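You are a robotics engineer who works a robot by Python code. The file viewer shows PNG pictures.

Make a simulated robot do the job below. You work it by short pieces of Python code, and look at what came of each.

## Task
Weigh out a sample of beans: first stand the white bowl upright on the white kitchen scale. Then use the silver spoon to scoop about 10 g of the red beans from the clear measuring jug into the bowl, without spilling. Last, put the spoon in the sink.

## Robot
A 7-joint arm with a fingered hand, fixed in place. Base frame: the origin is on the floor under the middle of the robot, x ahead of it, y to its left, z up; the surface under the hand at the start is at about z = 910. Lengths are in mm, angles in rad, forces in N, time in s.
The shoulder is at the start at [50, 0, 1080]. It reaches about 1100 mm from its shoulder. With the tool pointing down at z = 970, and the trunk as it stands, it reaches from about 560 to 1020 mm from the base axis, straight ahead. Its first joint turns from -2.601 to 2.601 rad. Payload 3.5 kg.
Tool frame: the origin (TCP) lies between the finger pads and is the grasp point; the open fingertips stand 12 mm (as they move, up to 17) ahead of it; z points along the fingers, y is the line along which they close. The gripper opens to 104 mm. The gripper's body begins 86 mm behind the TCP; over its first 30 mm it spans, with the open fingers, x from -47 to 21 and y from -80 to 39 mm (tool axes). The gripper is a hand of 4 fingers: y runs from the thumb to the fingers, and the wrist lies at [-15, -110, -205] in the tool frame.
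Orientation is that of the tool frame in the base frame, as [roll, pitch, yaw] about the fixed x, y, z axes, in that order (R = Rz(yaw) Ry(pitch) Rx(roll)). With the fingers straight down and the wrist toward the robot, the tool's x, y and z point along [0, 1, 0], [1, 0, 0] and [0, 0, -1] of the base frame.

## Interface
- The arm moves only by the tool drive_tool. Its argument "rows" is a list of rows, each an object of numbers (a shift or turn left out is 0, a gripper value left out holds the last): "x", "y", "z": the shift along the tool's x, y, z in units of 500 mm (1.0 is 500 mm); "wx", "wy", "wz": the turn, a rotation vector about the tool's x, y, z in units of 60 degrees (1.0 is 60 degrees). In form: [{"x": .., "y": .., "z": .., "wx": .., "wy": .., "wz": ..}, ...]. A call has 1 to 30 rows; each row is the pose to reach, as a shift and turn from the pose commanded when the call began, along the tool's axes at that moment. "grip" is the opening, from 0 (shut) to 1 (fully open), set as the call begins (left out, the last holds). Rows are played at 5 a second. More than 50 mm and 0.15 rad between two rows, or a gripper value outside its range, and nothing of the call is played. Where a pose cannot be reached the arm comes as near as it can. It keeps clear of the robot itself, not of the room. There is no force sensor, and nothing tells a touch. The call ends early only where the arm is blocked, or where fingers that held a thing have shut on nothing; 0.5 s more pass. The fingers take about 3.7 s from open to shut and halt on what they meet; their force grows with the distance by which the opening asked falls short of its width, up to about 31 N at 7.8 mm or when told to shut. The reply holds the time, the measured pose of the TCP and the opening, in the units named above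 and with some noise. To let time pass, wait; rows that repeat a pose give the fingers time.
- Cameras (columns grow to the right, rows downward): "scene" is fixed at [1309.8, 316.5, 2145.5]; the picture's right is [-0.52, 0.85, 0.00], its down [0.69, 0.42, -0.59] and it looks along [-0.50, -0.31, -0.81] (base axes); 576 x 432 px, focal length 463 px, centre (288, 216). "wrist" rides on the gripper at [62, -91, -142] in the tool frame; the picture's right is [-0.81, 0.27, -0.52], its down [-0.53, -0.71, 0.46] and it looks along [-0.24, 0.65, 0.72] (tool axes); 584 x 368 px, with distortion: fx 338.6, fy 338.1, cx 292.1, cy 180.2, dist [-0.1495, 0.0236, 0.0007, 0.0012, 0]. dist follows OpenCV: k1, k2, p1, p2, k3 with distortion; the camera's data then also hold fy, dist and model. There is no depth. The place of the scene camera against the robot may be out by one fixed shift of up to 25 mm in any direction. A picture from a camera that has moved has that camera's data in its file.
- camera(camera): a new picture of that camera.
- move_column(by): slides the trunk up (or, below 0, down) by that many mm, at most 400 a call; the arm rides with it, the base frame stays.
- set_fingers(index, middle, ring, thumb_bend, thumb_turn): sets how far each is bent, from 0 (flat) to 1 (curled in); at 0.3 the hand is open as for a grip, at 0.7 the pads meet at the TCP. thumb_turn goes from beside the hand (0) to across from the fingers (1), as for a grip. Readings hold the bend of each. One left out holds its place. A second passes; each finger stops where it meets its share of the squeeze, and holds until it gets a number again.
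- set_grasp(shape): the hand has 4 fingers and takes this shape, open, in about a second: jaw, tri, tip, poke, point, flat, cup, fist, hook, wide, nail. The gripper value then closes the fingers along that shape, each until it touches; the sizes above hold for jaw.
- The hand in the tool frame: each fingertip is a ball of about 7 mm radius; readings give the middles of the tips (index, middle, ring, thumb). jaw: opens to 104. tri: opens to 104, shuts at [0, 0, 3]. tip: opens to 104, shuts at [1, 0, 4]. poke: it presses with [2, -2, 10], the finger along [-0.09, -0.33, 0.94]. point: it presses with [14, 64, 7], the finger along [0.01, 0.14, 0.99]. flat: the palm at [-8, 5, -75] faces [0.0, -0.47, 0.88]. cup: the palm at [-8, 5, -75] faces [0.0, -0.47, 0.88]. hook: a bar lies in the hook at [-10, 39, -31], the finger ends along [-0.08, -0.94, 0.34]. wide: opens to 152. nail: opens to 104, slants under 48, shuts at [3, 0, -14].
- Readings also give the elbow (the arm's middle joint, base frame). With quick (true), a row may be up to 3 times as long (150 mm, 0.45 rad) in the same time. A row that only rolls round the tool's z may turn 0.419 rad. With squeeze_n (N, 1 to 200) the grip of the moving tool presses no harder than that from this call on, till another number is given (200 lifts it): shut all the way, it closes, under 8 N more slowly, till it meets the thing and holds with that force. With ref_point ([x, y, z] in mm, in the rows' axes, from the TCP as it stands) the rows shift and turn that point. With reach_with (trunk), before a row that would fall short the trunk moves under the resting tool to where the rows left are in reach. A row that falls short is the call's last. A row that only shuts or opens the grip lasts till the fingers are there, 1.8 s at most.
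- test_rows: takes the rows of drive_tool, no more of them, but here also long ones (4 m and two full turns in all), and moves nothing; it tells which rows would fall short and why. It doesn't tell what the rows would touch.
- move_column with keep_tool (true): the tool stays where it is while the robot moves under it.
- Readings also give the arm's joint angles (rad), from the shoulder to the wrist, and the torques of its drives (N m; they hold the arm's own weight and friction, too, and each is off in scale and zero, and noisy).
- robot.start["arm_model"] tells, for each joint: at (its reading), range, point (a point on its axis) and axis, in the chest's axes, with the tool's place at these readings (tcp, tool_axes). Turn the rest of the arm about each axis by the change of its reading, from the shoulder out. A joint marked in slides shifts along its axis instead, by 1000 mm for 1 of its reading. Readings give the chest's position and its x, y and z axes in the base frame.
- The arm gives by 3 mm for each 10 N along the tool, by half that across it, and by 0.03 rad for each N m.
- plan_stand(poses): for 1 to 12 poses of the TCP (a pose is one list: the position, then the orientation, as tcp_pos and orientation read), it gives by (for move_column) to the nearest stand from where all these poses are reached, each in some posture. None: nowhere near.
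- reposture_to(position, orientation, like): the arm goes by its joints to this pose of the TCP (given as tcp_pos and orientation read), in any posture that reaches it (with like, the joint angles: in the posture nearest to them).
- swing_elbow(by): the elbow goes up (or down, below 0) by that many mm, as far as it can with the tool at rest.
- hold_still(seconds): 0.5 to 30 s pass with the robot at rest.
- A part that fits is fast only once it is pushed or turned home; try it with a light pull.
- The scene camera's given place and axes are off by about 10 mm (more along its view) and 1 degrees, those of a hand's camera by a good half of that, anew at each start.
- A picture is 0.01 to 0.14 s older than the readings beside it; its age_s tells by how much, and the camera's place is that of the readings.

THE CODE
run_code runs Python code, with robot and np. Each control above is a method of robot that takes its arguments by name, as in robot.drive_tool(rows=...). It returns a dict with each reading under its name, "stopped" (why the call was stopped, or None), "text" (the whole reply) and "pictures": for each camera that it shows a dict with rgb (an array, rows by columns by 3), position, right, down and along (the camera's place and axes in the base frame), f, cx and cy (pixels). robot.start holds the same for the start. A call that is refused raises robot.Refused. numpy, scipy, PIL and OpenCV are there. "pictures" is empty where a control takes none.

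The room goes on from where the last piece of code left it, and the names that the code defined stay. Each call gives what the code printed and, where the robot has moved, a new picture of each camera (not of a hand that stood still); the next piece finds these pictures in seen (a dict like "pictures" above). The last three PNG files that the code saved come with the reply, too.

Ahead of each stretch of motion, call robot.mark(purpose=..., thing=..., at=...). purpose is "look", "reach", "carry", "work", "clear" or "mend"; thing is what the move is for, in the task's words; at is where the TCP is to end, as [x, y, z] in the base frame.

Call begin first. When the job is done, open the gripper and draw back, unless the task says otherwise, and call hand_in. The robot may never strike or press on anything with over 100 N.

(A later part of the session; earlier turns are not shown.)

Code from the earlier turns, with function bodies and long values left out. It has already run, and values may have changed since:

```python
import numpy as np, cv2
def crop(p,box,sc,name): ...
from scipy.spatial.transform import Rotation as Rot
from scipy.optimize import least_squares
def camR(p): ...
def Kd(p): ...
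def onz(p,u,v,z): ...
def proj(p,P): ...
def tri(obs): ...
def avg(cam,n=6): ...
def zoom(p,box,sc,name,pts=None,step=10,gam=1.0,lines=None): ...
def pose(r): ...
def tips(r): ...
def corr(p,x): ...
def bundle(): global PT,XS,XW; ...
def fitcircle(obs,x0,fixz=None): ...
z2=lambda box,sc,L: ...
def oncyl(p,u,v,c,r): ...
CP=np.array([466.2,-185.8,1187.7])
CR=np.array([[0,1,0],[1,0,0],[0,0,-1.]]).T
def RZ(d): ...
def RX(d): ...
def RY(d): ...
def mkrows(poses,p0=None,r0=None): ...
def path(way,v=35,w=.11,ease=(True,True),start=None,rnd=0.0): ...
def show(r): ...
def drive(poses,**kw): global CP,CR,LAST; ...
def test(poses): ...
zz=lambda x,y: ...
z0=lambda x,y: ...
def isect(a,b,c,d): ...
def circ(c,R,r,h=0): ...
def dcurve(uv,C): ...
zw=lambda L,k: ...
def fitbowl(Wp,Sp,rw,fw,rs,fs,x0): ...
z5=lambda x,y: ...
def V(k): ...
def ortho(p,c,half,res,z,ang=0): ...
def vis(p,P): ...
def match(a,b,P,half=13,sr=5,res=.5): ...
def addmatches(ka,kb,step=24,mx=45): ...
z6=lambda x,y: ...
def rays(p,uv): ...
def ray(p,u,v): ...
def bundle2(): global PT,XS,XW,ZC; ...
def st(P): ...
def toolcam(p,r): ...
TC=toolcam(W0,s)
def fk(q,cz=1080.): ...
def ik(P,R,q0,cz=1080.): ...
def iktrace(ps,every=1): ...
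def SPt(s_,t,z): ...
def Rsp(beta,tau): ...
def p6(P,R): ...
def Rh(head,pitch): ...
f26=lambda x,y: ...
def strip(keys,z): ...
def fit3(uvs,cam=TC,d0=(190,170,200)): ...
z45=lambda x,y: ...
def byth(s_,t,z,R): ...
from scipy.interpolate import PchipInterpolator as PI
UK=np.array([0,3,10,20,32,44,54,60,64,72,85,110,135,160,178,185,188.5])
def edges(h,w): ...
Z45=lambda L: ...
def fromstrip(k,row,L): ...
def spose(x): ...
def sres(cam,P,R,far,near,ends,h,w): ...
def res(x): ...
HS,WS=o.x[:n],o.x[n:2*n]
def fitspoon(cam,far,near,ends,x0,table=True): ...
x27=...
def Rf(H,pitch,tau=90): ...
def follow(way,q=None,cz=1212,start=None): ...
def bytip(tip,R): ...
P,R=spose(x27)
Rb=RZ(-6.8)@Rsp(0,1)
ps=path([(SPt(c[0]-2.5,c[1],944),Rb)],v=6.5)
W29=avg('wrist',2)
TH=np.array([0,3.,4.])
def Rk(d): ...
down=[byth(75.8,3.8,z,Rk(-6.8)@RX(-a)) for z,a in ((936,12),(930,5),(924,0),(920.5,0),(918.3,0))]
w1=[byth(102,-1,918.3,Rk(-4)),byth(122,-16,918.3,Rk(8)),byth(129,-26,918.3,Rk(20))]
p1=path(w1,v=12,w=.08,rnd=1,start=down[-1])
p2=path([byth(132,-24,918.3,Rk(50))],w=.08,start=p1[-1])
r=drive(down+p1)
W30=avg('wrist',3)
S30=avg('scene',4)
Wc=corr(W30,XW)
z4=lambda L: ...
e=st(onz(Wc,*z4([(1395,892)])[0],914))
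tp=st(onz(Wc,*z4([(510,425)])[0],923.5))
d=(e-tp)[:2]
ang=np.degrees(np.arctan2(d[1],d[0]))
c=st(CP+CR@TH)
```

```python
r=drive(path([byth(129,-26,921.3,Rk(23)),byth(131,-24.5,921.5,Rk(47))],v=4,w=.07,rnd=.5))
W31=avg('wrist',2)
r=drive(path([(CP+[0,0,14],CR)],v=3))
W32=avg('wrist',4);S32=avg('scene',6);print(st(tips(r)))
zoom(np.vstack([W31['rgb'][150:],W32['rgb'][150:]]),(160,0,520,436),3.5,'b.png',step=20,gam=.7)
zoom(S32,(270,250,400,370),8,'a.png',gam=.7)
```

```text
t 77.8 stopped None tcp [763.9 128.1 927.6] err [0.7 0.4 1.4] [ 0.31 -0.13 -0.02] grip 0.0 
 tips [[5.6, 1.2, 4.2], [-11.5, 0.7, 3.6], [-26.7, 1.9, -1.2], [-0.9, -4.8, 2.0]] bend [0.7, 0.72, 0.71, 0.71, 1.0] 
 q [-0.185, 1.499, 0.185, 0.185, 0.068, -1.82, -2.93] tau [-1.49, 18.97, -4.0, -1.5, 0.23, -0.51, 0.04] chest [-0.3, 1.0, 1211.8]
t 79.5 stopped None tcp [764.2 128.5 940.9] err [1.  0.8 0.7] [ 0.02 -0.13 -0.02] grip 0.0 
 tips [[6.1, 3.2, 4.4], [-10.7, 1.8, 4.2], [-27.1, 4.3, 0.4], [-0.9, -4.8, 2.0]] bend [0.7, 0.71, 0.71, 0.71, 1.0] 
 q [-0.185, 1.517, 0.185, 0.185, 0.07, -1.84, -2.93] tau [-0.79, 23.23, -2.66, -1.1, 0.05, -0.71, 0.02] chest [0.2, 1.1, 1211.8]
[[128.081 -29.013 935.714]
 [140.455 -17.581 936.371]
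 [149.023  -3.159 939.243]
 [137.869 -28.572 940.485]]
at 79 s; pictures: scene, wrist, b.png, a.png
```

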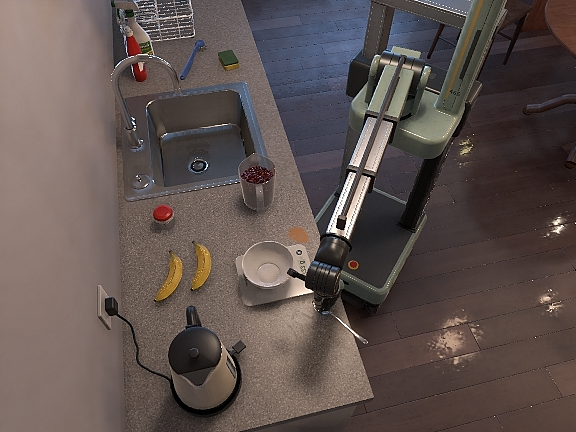

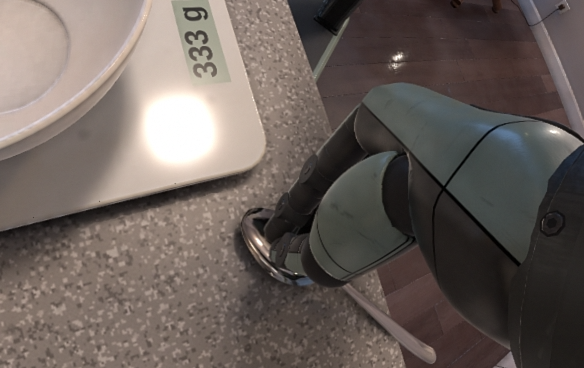

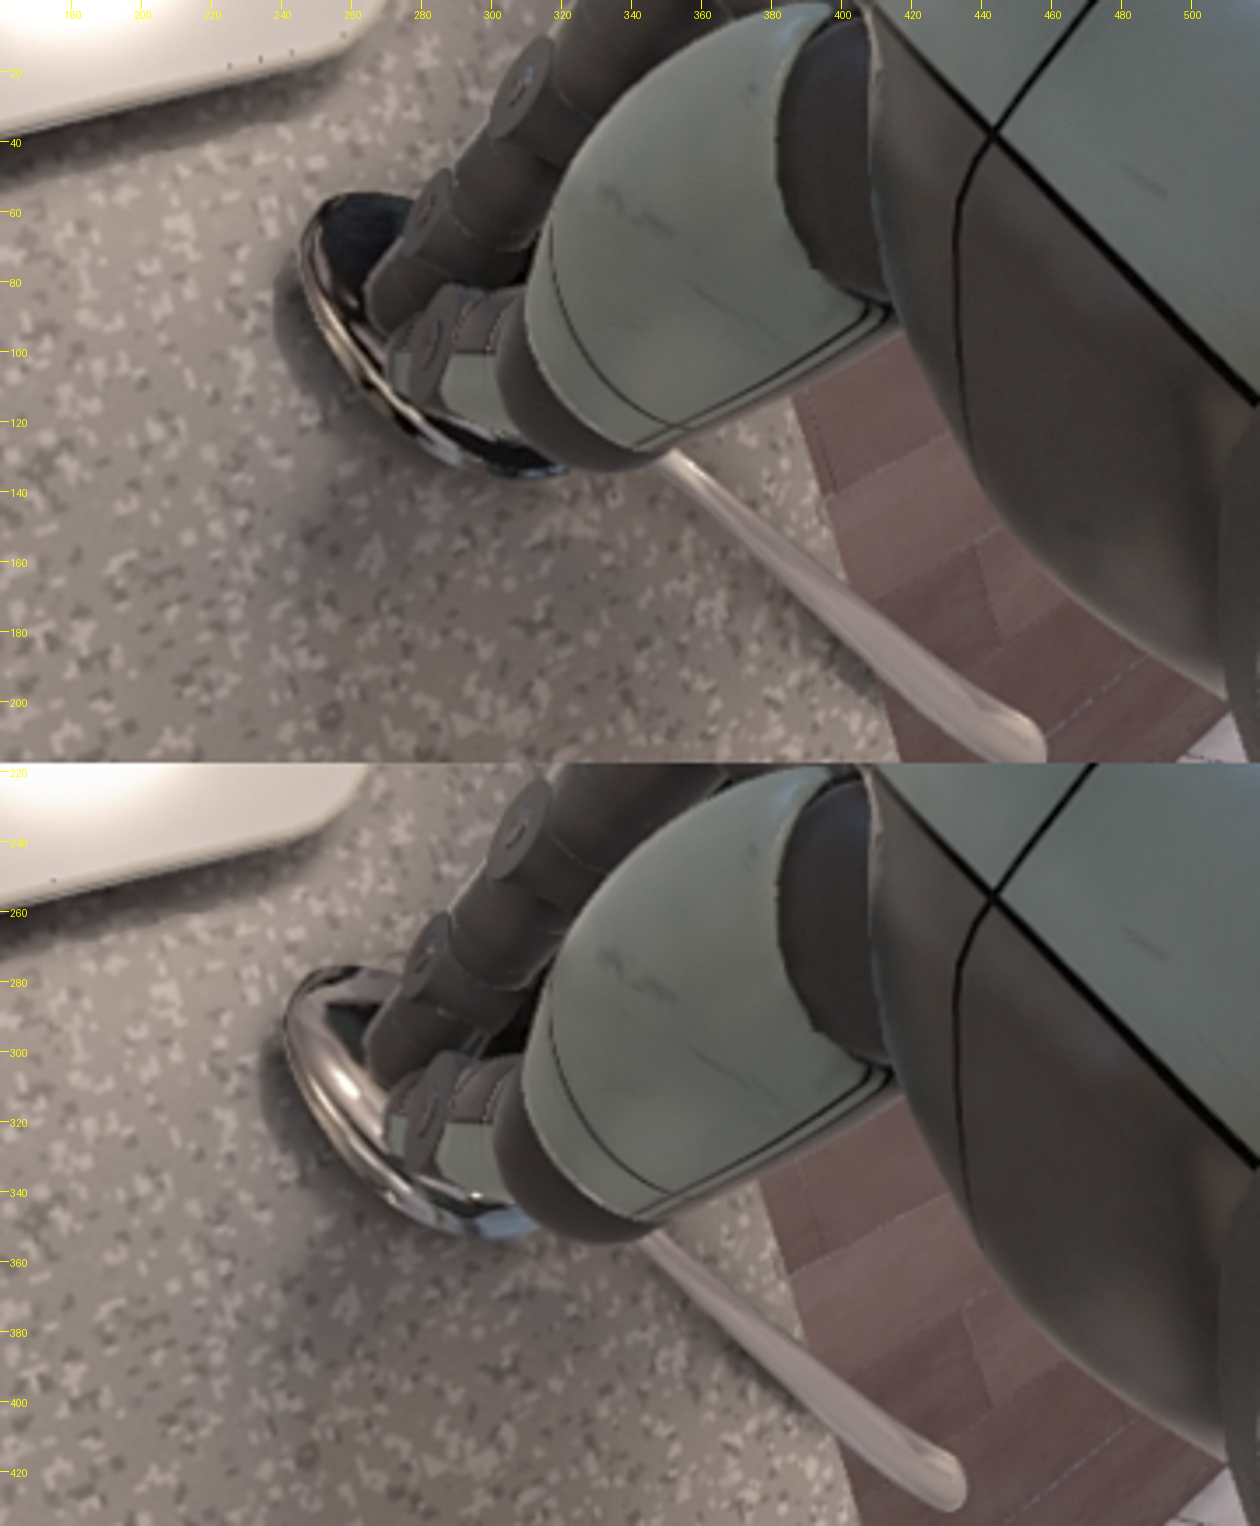

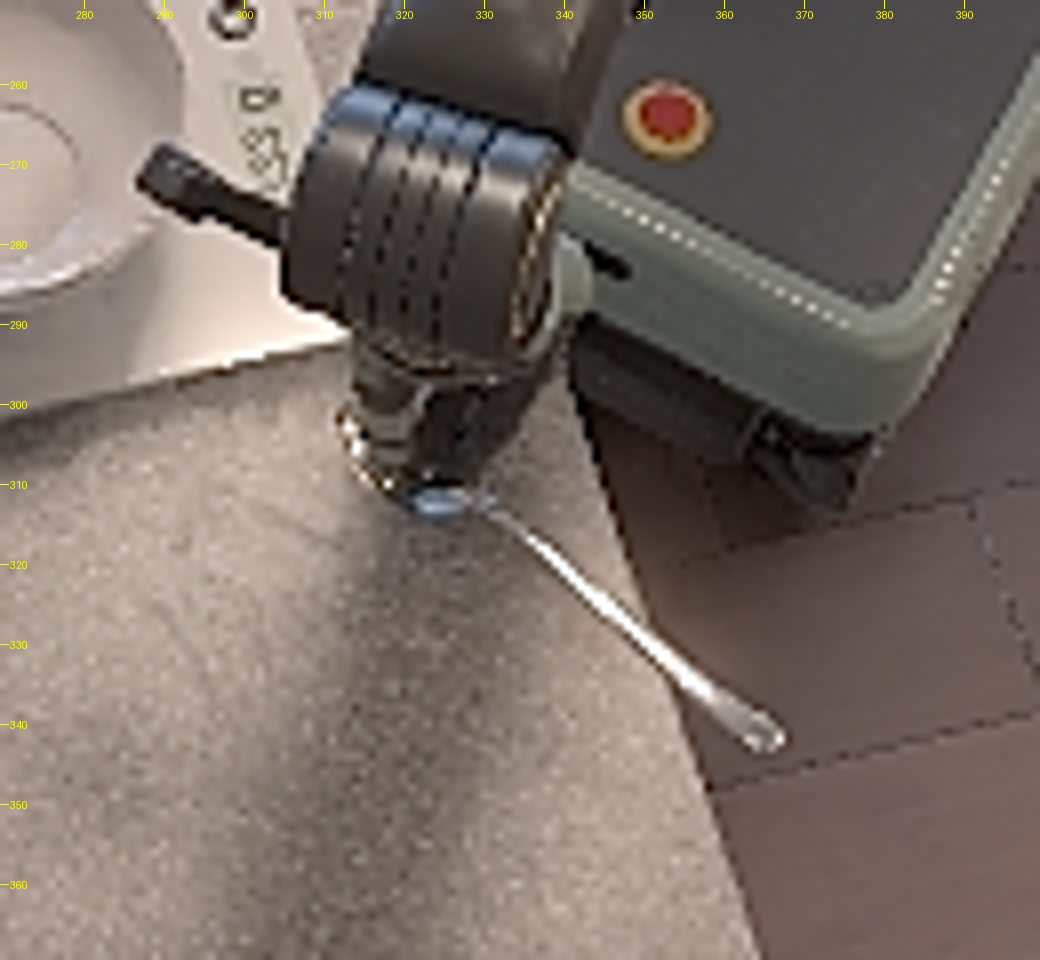

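```python
z35=lambda L:[(x/3.5-.5+160,y/3.5-.5-218+150) for x,y in L]
D32=(corr(W32,XW),z35([(350,966),(400,975),(700,1266),(800,1352),(900,1435),(950,1460)]),z35([(283,1030),(300,1095),(350,1170),(420,1222),(500,1238),(660,1262),(750,1350),(850,1443),(930,1505)]),z35([(303,983),(960,1503)]))
def fitsp(Ds,x0,prior=None):
    def res(x):
        o=[sres(c,*spose(x),f,n_,e,HS,WS)/.7 for c,f,n_,e in Ds]
        if prior:o.append(prior(x))
        return np.concatenate(o)
    o=least_squares(res,x0);print(o.x.round(1),o.cost,np.sqrt(np.diag(np.linalg.inv(o.jac.T@o.jac))).round(1))
    P,R=spose(o.x)
    for u in (0,32,64,110,125,140,155,170,188):print(u,st(P+R@[u,0,PI(UK,WS)(u)]).round(1))
    return o.x
ontab=lambda x:[((spose(x)[0]+spose(x)[1]@[36,0,0])[2]-910.5)/.7]
x32=fitsp([D32],[114,-44,913,45,4,0],ontab)
print('edge',[st(onz(D32[0],*a,910.5)) for a in z35([(760,1190),(855,1510)])])
P,R=spose(x32);A,B=edges(HS,WS)
zoom(S32,(290,280,390,360),12,'a.png',gam=.7,pts=proj(V('S0'),P+np.r_[A[::3],B[::3]]@R.T))
```

```text
[115.2 -46.1 912.   41.8   1.9  15.8] 19.225713912317257 [0.3 0.6 0.8 0.2 0.4 1.6]
0 [113.1 -43.2 924.5]
32 [137.2 -22.2 921.9]
64 [160.3   0.2 925.8]
110 [195.5  29.6 918.7]
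125 [207.  39. 916.]
140 [218.6  48.5 913.2]
155 [230.2  57.9 910.1]
170 [241.4  67.7 909.1]
188 [254.7  79.9 909.4]
edge [array([172.967,  46.084, 910.5  ]), array([243.077,  49.446, 910.5  ])]
at 79 s; pictures: a.png
```

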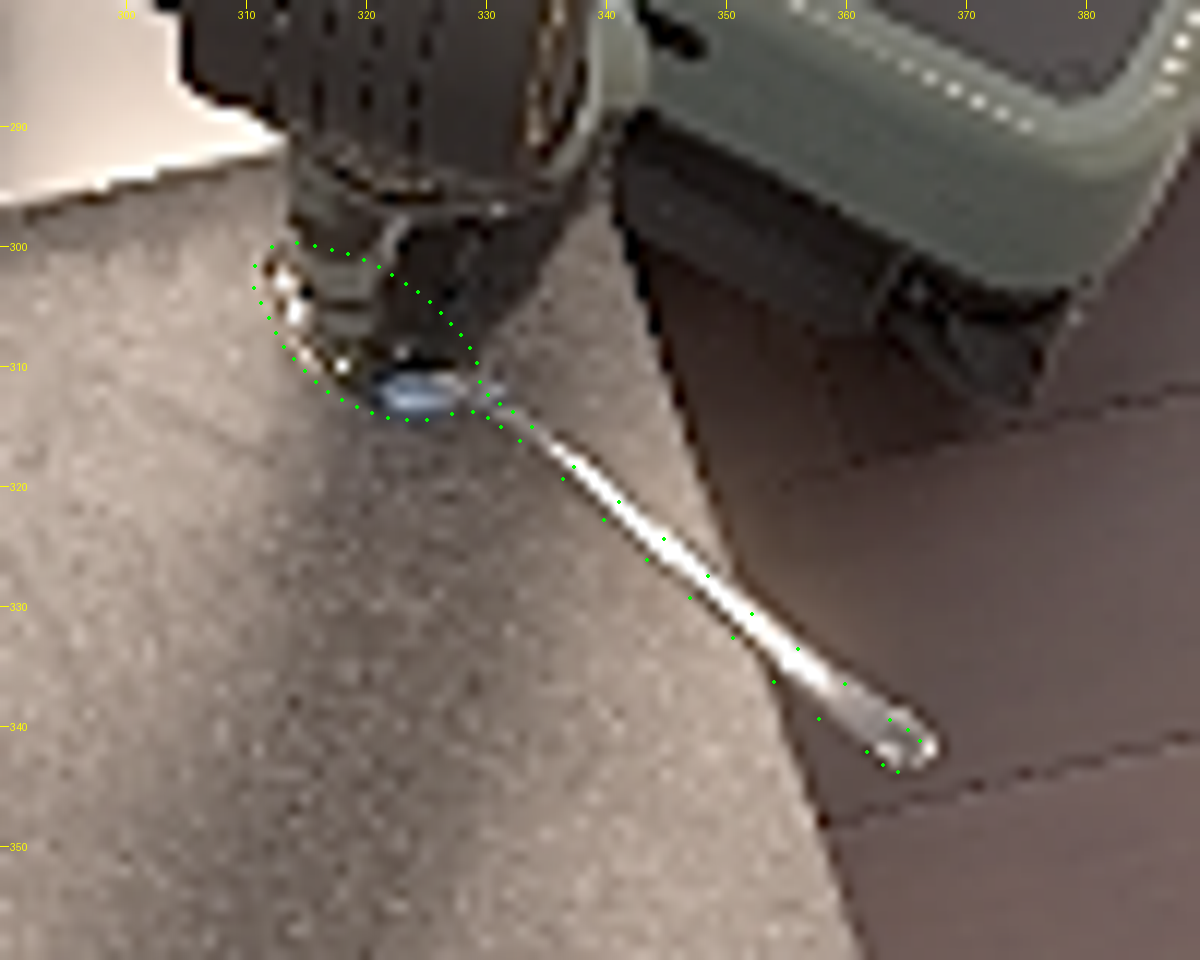

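```python
Rq=CR.copy()
r=drive([byth(132,-25.5,z,Rq) for z in (931,925.5,921.8)]+path([byth(134.5,-11,921.5,Rq)],v=4,start=byth(132,-25.5,921.8,Rq)))
W31=avg('wrist',2)
r=drive(path([(CP+[0,0,14],CR)],v=3))
W33=avg('wrist',4);S33=avg('scene',6);print(st(tips(r)))
zoom(np.vstack([W31['rgb'][150:],W33['rgb'][150:]]),(160,0,520,436),3.5,'b.png',step=20,gam=.7)
zoom(S33,(290,280,390,360),12,'a.png',gam=.7)
```

```text
t 81.8 stopped None tcp [756.9 141.3 928.4] err [0.1 1.2 2.2] [ 0.08 -0.13 -0.02] grip 0.0 
 tips [[6.6, 1.7, 3.6], [-10.7, 2.7, 3.4], [-26.6, 2.3, -0.3], [-0.9, -4.8, 2.0]] bend [0.71, 0.71, 0.72, 0.71, 1.0] 
 q [-0.202, 1.499, 0.183, 0.183, 0.075, -1.82, -2.913] tau [-1.41, 18.83, -3.63, -1.65, 0.45, -0.45, -0.03] chest [-0.2, 1.0, 1211.8]
t 83.7 stopped None tcp [757.5 140.9 940.2] err [ 0.7  0.8 -0. ] [ 0.02 -0.13 -0.02] grip 0.0 
 tips [[6.4, 2.4, 4.5], [-10.8, 2.1, 4.5], [-26.7, 4.3, 0.1], [-0.9, -4.8, 2.0]] bend [0.7, 0.71, 0.71, 0.7, 1.0] 
 q [-0.202, 1.515, 0.183, 0.183, 0.075, -1.836, -2.913] tau [-1.05, 22.61, -2.75, -1.48, 0.06, -0.66, 0.1] chest [0.2, 1.2, 1211.8]
[[131.75  -16.068 935.165]
 [143.677  -3.672 935.293]
 [151.976  10.315 938.828]
 [141.163 -14.869 939.785]]
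at 84 s; pictures: scene, wrist, b.png, a.png
```

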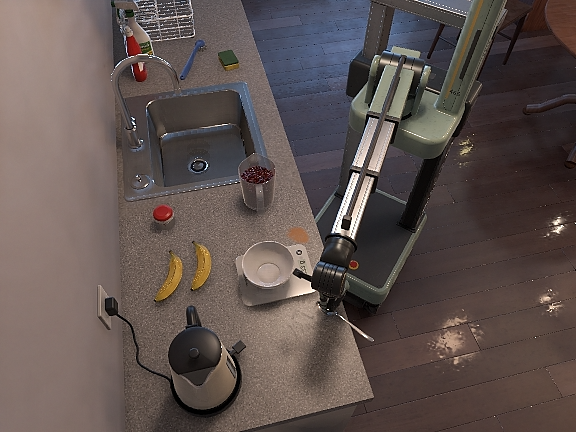

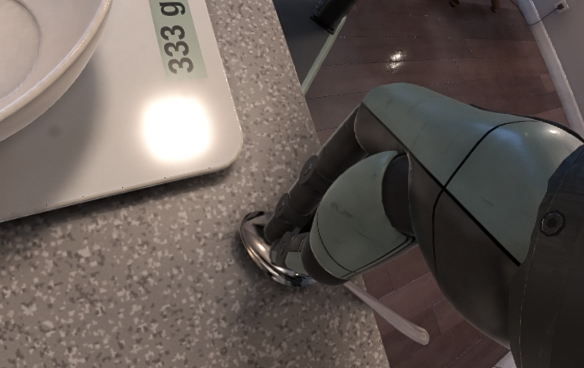

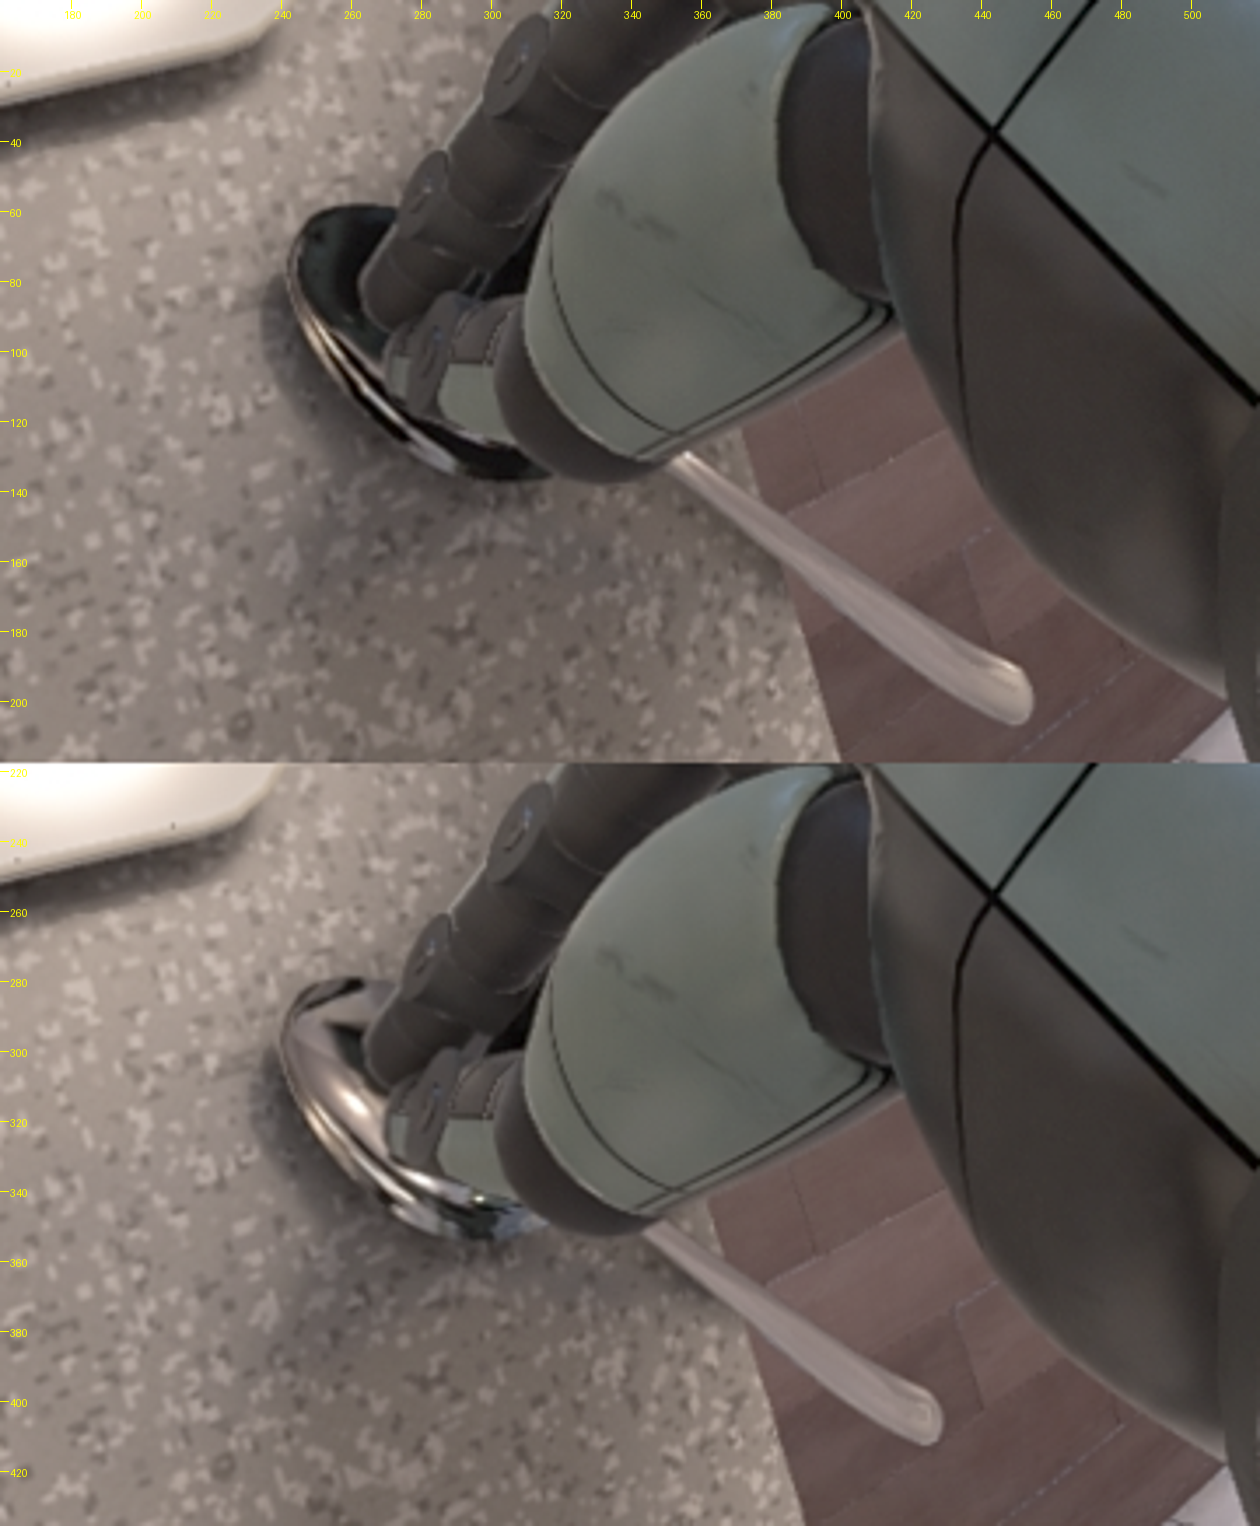

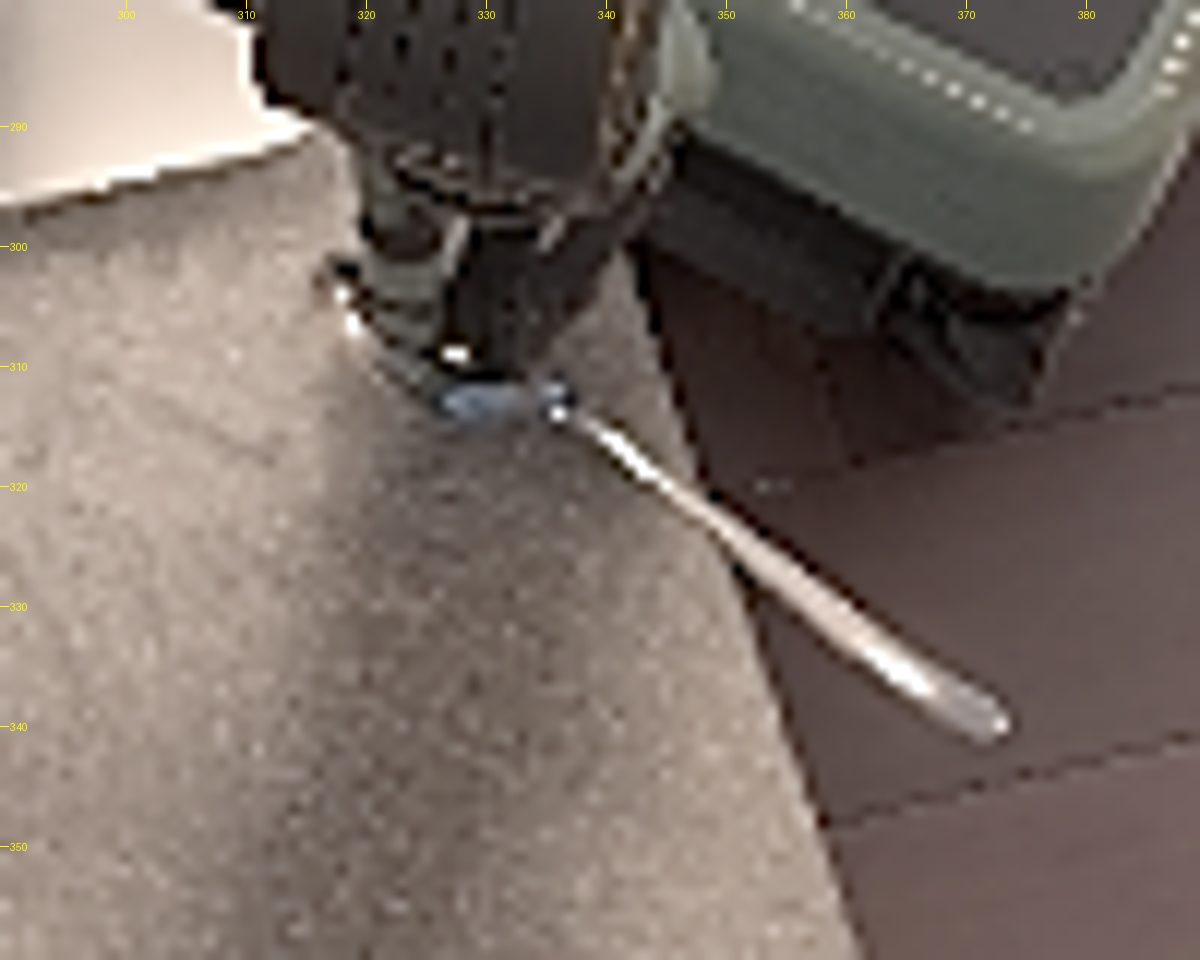

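```python
D33=(corr(W33,XW),z35([(350,978),(385,980),(700,1247),(800,1311),(900,1378),(928,1393)]),z35([(279,1047),(298,1105),(345,1172),(415,1223),(490,1240),(660,1248),(750,1321),(850,1397),(915,1440)]),z35([(298,997),(939,1433)]))
x33=fitsp([D33],[118,-33,914,45,5,10],ontab)
def hframe(x,u):
    P,R=spose(x);f=lambda u:P+R@[u,0,PI(UK,WS)(u)]
    X=f(u-7)-f(u+14);X/=np.linalg.norm(X);Z=-R[:,1];Z-=X*(X@Z);Z/=np.linalg.norm(Z)
    return f(u),np.c_[X,np.cross(Z,X),Z]
c,Rh_=hframe(x33,138);print(c,'\n',Rh_)
HB=np.array([(6,20,4,7),(8,31,-10,8),(10,40,-34,9),(11,33,-72,13),(-11,20,4,7),(-11,42,-34,10),(-27,20,0,7),(-30,40,-34,9),(-34,30,-74,13),(0,-20,3,8),(1,-31,-20,10),(3,-34,-49,11),(3,-12,-88,22),(0,5,-95,22),(-28,5,-97,20),(-15,-35,-110,30),(-15,-65,-146,36),(-15,-110,-205,58),(62,-91,-142,22)],float)
def edge_clear(P,R):
    C=st(P+HB[:,:3]@R.T);dt=C[:,1]-(46.1+.05*(C[:,0]-173));dz=C[:,2]-910.5
    d=np.where((dt>0)&(dz>0),np.hypot(dt,dz),np.maximum(dt,dz))-HB[:,3];return d.min().round(1),int(d.argmin())
def sp_clear(P,R,x):
    Ps,Rs=spose(x);A,B=edges(HS,WS);Q=Ps+np.r_[A,B]@Rs.T;C=P+HB[:,:3]@R.T
    return (np.linalg.norm(C[:,None]-Q,axis=2).min(1)-HB[:,3]).min().round(1)
Rg=Rh_@RX(-4);Pg=c-3.3*Rg[:,2];pre=Pg-30*Rg[:,2]
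Hh=np.degrees(np.arctan2(Rg[1,0],Rg[0,0]))%360
way=[(CP+[-3,8,22],Rf(268,-2,28)),(np.r_[pre[:2]+[-22,-25],958],Rf(Hh,-8,65)),(pre+[-12,0,8],Rg),(pre,Rg)]
ps=path(way,v=20,w=.13,rnd=1);print(len(ps),[(edge_clear(*p),sp_clear(*p,x33)) for p in ps],edge_clear(Pg,Rg));iktrace(ps,3);test(ps+[(Pg,Rg)])
```

```text
[120.5 -34.4 914.2  47.1   6.3  13.5] 18.677025263391712 [0.4 0.6 0.8 0.2 0.4 1.9]
0 [119.2 -31.3 926.8]
32 [141.   -8.4 921.7]
64 [162.2  16.2 923.1]
110 [193.8  48.3 912.4]
125 [204.2  58.7 908.6]
140 [214.6  69.  904.6]
155 [225.   79.3 900.3]
170 [235.2  90.1 898.1]
188 [247.2 103.5 897. ]
[761.169 251.226 905.145] 
 [[-0.057  0.225  0.973]
 [-0.958 -0.285  0.01 ]
 [ 0.28  -0.932  0.232]]
14 [((np.float64(18.0), 4), np.float64(9.1)), ((np.float64(25.1), 4), np.float64(17.8)), ((np.float64(28.7), 4), np.float64(24.1)), ((np.float64(26.6), 4), np.float64(26.7)), ((np.float64(25.7), 0), np.float64(33.3)), ((np.float64(28.0), 0), np.float64(41.9)), ((np.float64(34.3), 0), np.float64(48.7)), ((np.float64(36.4), 0), np.float64(48.1)), ((np.float64(33.4), 0), np.float64(42.3)), ((np.float64(31.4), 0), np.float64(36.6)), ((np.float64(31.3), 0), np.float64(32.4)), ((np.float64(30.0), 0), np.float64(28.3)), ((np.float64(27.5), 0), np.float64(25.8)), ((np.float64(23.0), 0), np.float64(23.7))] (np.float64(2.0), 0)
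0 [756. 142. 946.] [-0.213  1.525  0.177  0.177  0.057 -1.801 -2.899] [ 787.  159. 1177.]
3 [738. 174. 961.] [-0.313  1.534  0.137  0.137 -0.088 -1.503 -2.79 ] [ 690.  207. 1187.]
6 [712. 219. 957.] [-0.462  1.464  0.1    0.1   -0.347 -1.158 -2.566] [ 585.  266. 1148.]
9 [711. 239. 932.] [-0.552  1.305  0.088  0.088 -0.791 -0.837 -2.226] [ 524.  292. 1061.]
12 [722. 252. 904.] [-0.584  1.152  0.097  0.097 -1.354 -0.71  -1.758] [503. 300. 970.]
13 [728. 252. 900.] [-0.578  1.149  0.101  0.101 -1.36  -0.703 -1.754] [510. 300. 966.]
every row is in reach
fingertips at the last pose, as now bent (base frame): [[763.0, 245.0, 904.0], [764.0, 262.0, 901.0], [761.0, 277.0, 894.0], [760.0, 255.0, 911.0]]
at 84 s; pictures: scene, wrist
```

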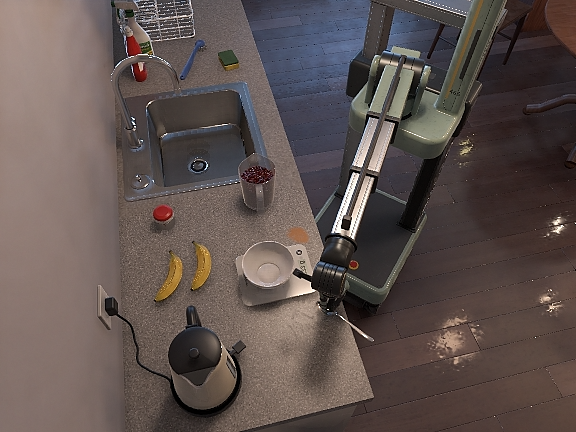

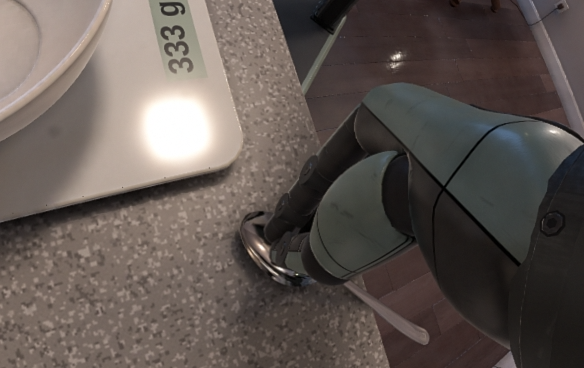

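```python
c,Rh_=hframe(x33,142);Rg=Rh_@RX(-4);Pg=c-3.3*Rg[:,2];pre=Pg-22*Rg[:,2]
robot.mark(purpose='reach',thing='silver spoon',at=[float(v) for v in Pg])
way=[(CP+[-3,8,22],Rf(268,-2,28)),(np.r_[pre[:2]+[-28,-28],958],Rf(Hh,-8,65)),(pre+[-16,0,6],Rg),(pre,Rg)]
ps=path(way,v=20,w=.12,rnd=1)
r=drive(ps,grip=.2,squeeze_n=14)
W34=avg('wrist',5);S34=avg('scene',5);r34=r
zoom(W34,(40,90,400,330),4.2,'b.png',step=20,pts=proj(TC,r['fingertips']),gam=.7)
P,R=spose(x33);A,B=edges(HS,WS)
zoom(W34,(0,0,584,368),2.6,'c.png',step=20,pts=proj(corr(W34,XW),P+np.r_[A[::2],B[::2]]@R.T),gam=.7)
zoom(S34,(300,260,420,360),10,'a.png',gam=.7)
```

```text
t 87.0 stopped None tcp [737.3 255.2 900.6] err [ 0.8 -0.2  0.8] [-0.16  0.   -0.22] grip 19.1 
 tips [[5.5, 17.9, 3.9], [-10.9, 17.6, 4.3], [-28.4, 17.7, -0.3], [0.0, -18.2, 3.8]] bend [0.62, 0.63, 0.62, 0.64, 1.0] 
 q [-0.574, 1.157, 0.105, 0.105, -1.344, -0.702, -1.77] tau [-0.51, 18.19, -15.72, -10.36, -0.53, -0.31, -0.1] chest [-0.1, 1.4, 1211.8]
at 87 s; pictures: scene, wrist, b.png, c.png, a.png
```

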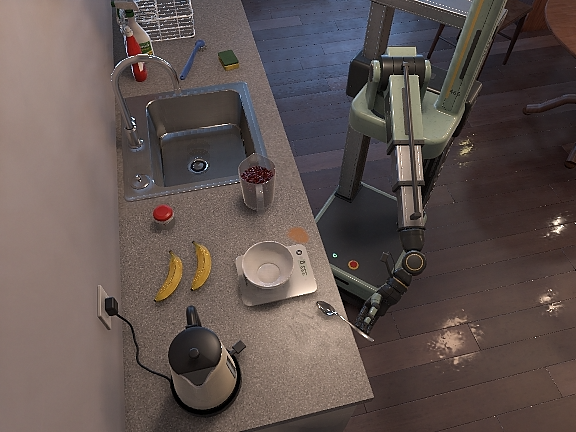

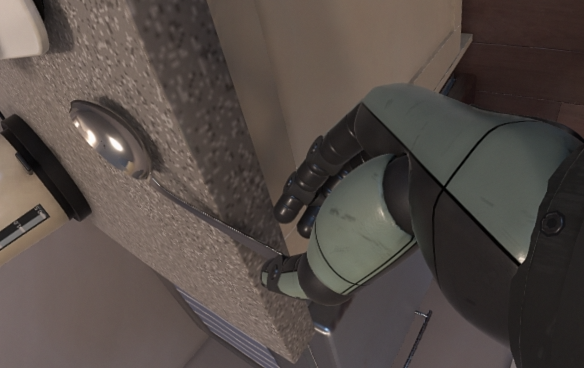

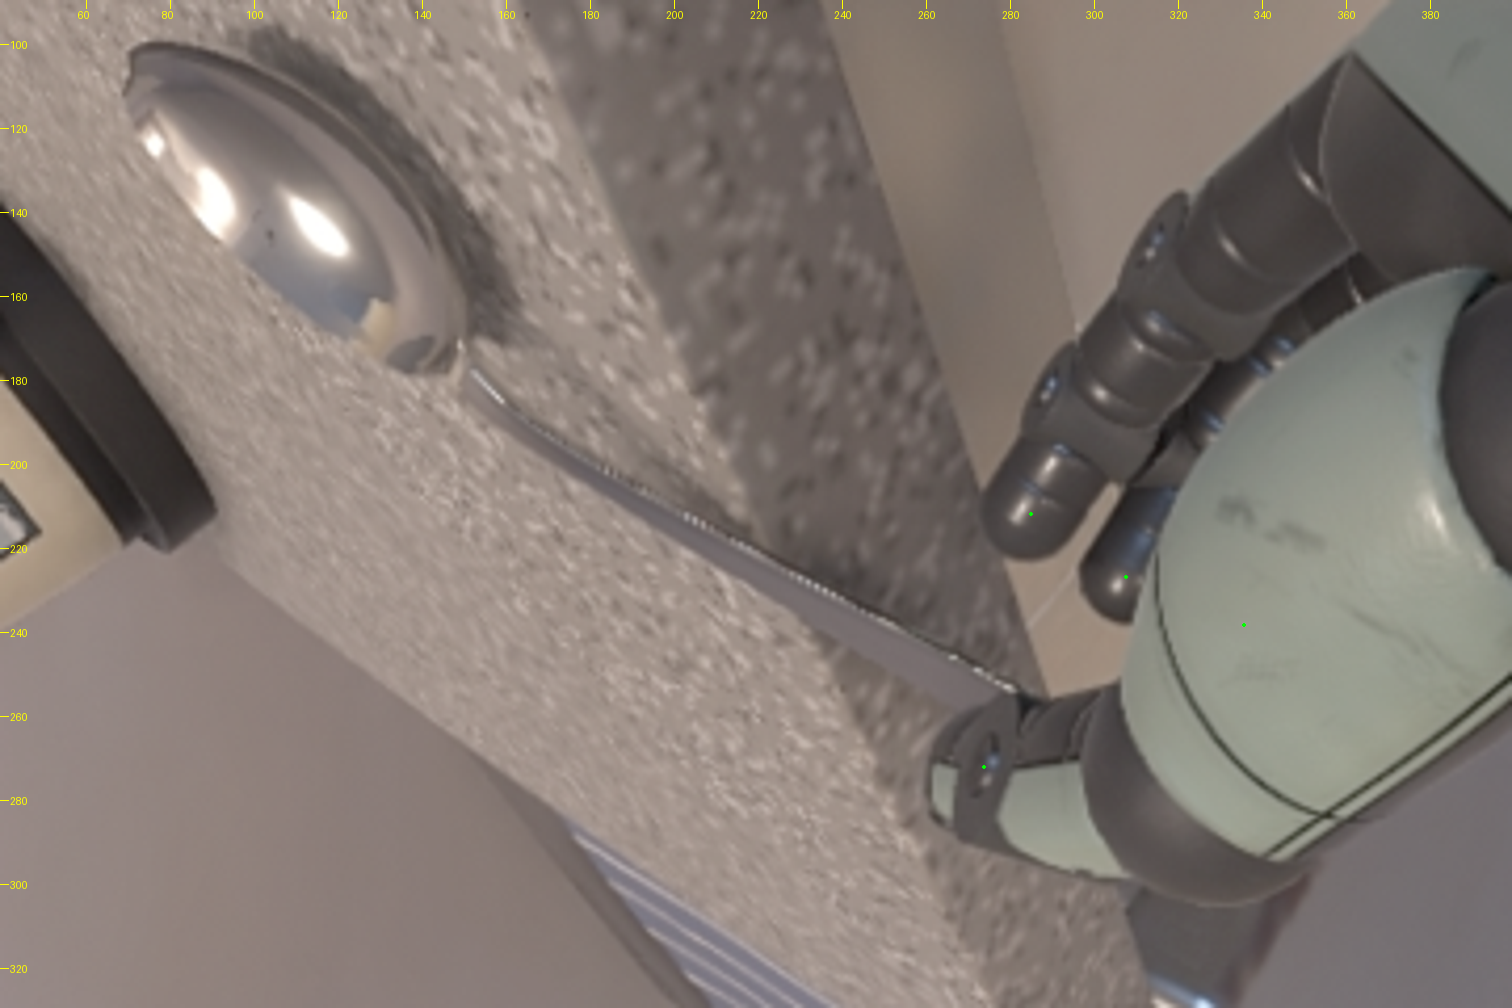

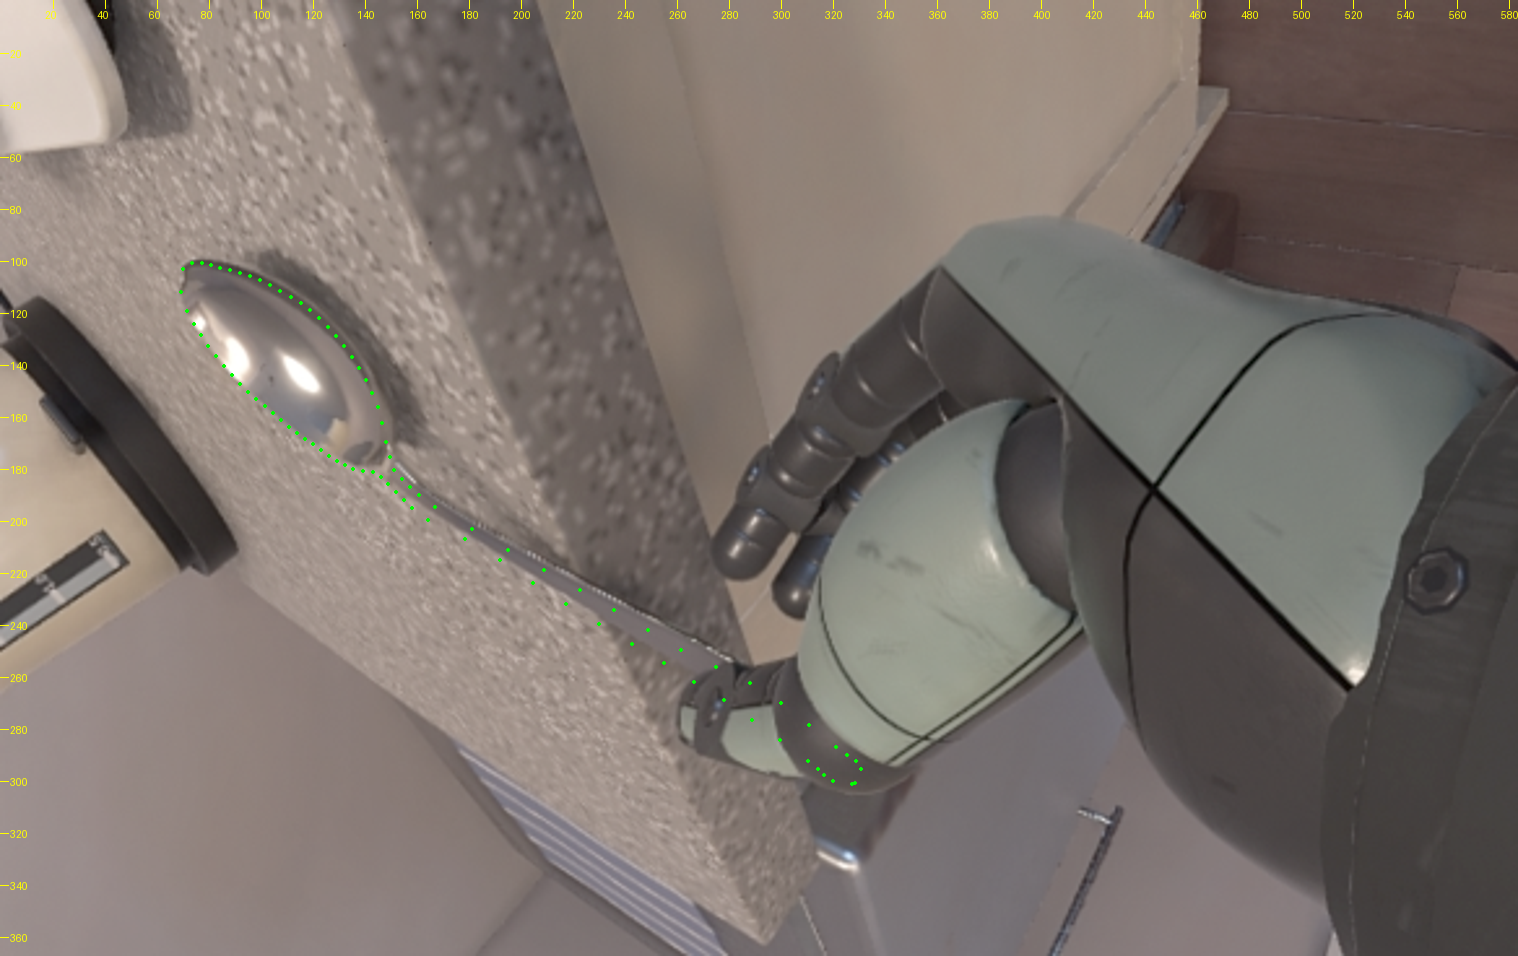

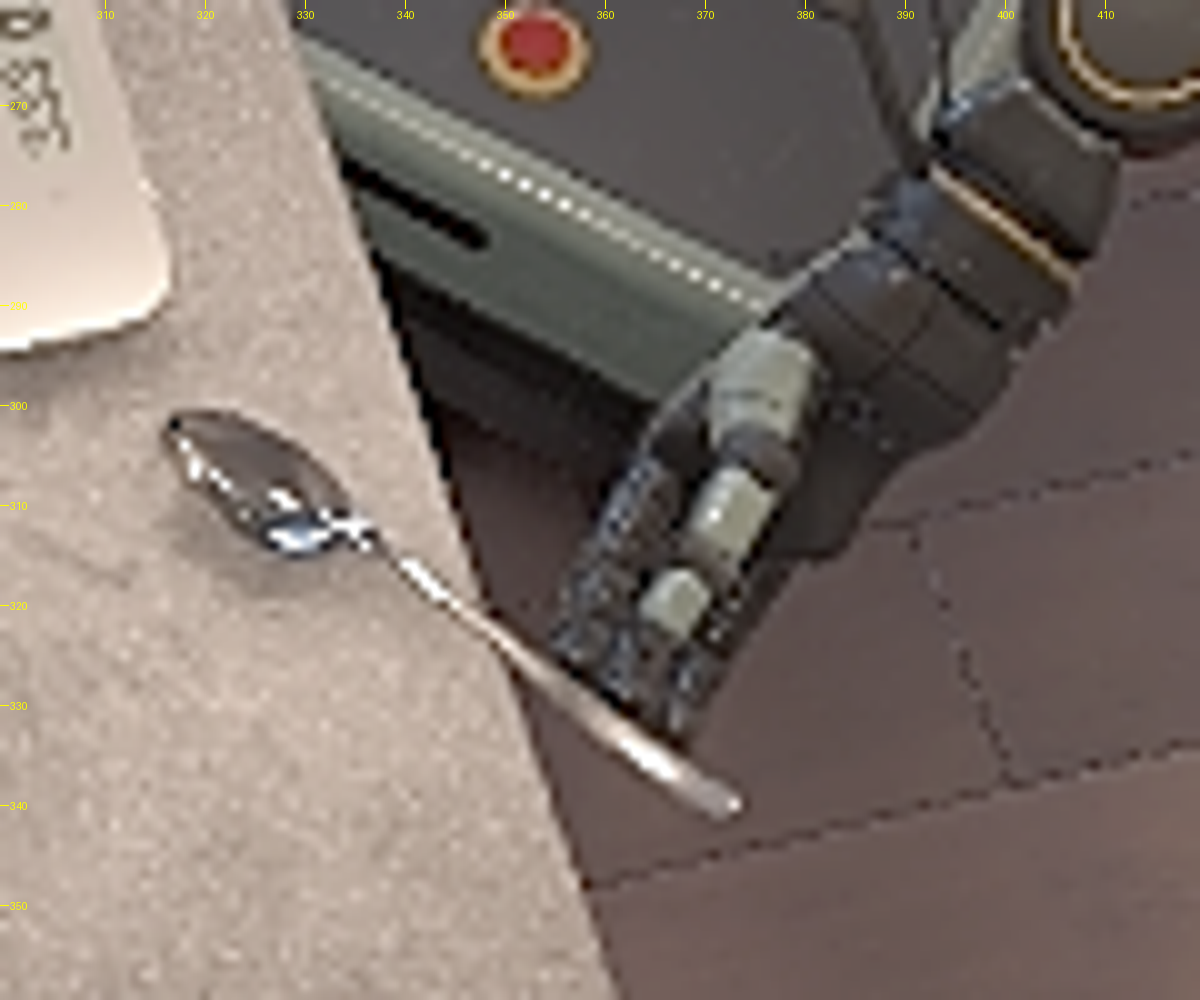

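```python
z42=lambda L:z2((40,90),4.2,L)
D34=(corr(W34,XW),z42([(134,48),(180,44),(250,68),(330,118),(400,190),(447,265),(466,335),(500,398),(560,441),(700,516),(850,597),(1010,686)]),z42([(122,95),(140,150),(190,215),(270,292),(350,352),(410,375),(490,417),(560,463),(700,553),(850,647),(950,706)]),z42([(128,72)]))
x34=fitsp([D33,D34],x33,ontab)
c,Rh_=hframe(x34,142);p,Rt=pose(r34);print('in tool',Rt.T@(c-p),np.degrees(Rot.from_matrix(Rt.T@Rh_).as_rotvec()))
Rg=Rh_@RX(-4)@RY(-1.5);Pg=c-3.5*Rg[:,2]-np.array([.8,.3,.6])
print(CR.T@(Pg-CP),edge_clear(Pg,Rg))
r=drive(path([(Pg,Rg)],v=7))
W35=avg('wrist',5);S35=avg('scene',5);r35=r
P,R=spose(x34)
zoom(W35,(20,70,380,310),4.2,'b.png',step=20,pts=np.r_[proj(TC,r['fingertips']),proj(corr(W35,XW),P+np.r_[A[::2],B[::2]]@R.T)],gam=.7)
zoom(S35,(300,260,420,360),10,'a.png',gam=.7)
p,Rt=pose(r);print('in tool',Rt.T@(c-p))
```

```text
[107.4 -47.6 917.3  44.9   7.2  17.6] 34849.43114925625 [0.2 0.2 0.2 0.1 0.1 0.5]
0 [105.7 -43.7 929.6]
32 [128.4 -21.8 924. ]
64 [150.2   2.2 924.9]
110 [183.3  32.7 913.7]
125 [194.1  42.5 909.6]
140 [205.   52.3 905.4]
155 [215.8  62.  901. ]
170 [226.5  72.4 898.6]
188 [239.   85.2 897.2]
in tool [17.75   5.745 28.771] [ 7.684  2.586 -1.091]
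[18.224  5.884 25.339] (np.float64(-12.3), 0)
t 89.0 stopped None tcp [755.2 243.5 899.1] err [-6.1  7.5 -4.3] [-0.49 -0.15  0.5 ] grip 19.2 
 tips [[5.4, 11.6, 2.9], [-10.9, 17.6, 4.3], [-28.4, 17.7, -0.3], [0.0, -18.2, 3.8]] bend [0.68, 0.63, 0.62, 0.63, 1.0] 
 q [-0.539, 1.141, 0.11, 0.11, -1.459, -0.675, -1.684] tau [13.04, 24.66, -12.16, -6.98, -1.9, -3.58, 0.33] chest [-1.6, 2.1, 1211.7]
in tool [ 7.796 -1.045 11.438]
at 89 s; pictures: scene, wrist, b.png, a.png
```

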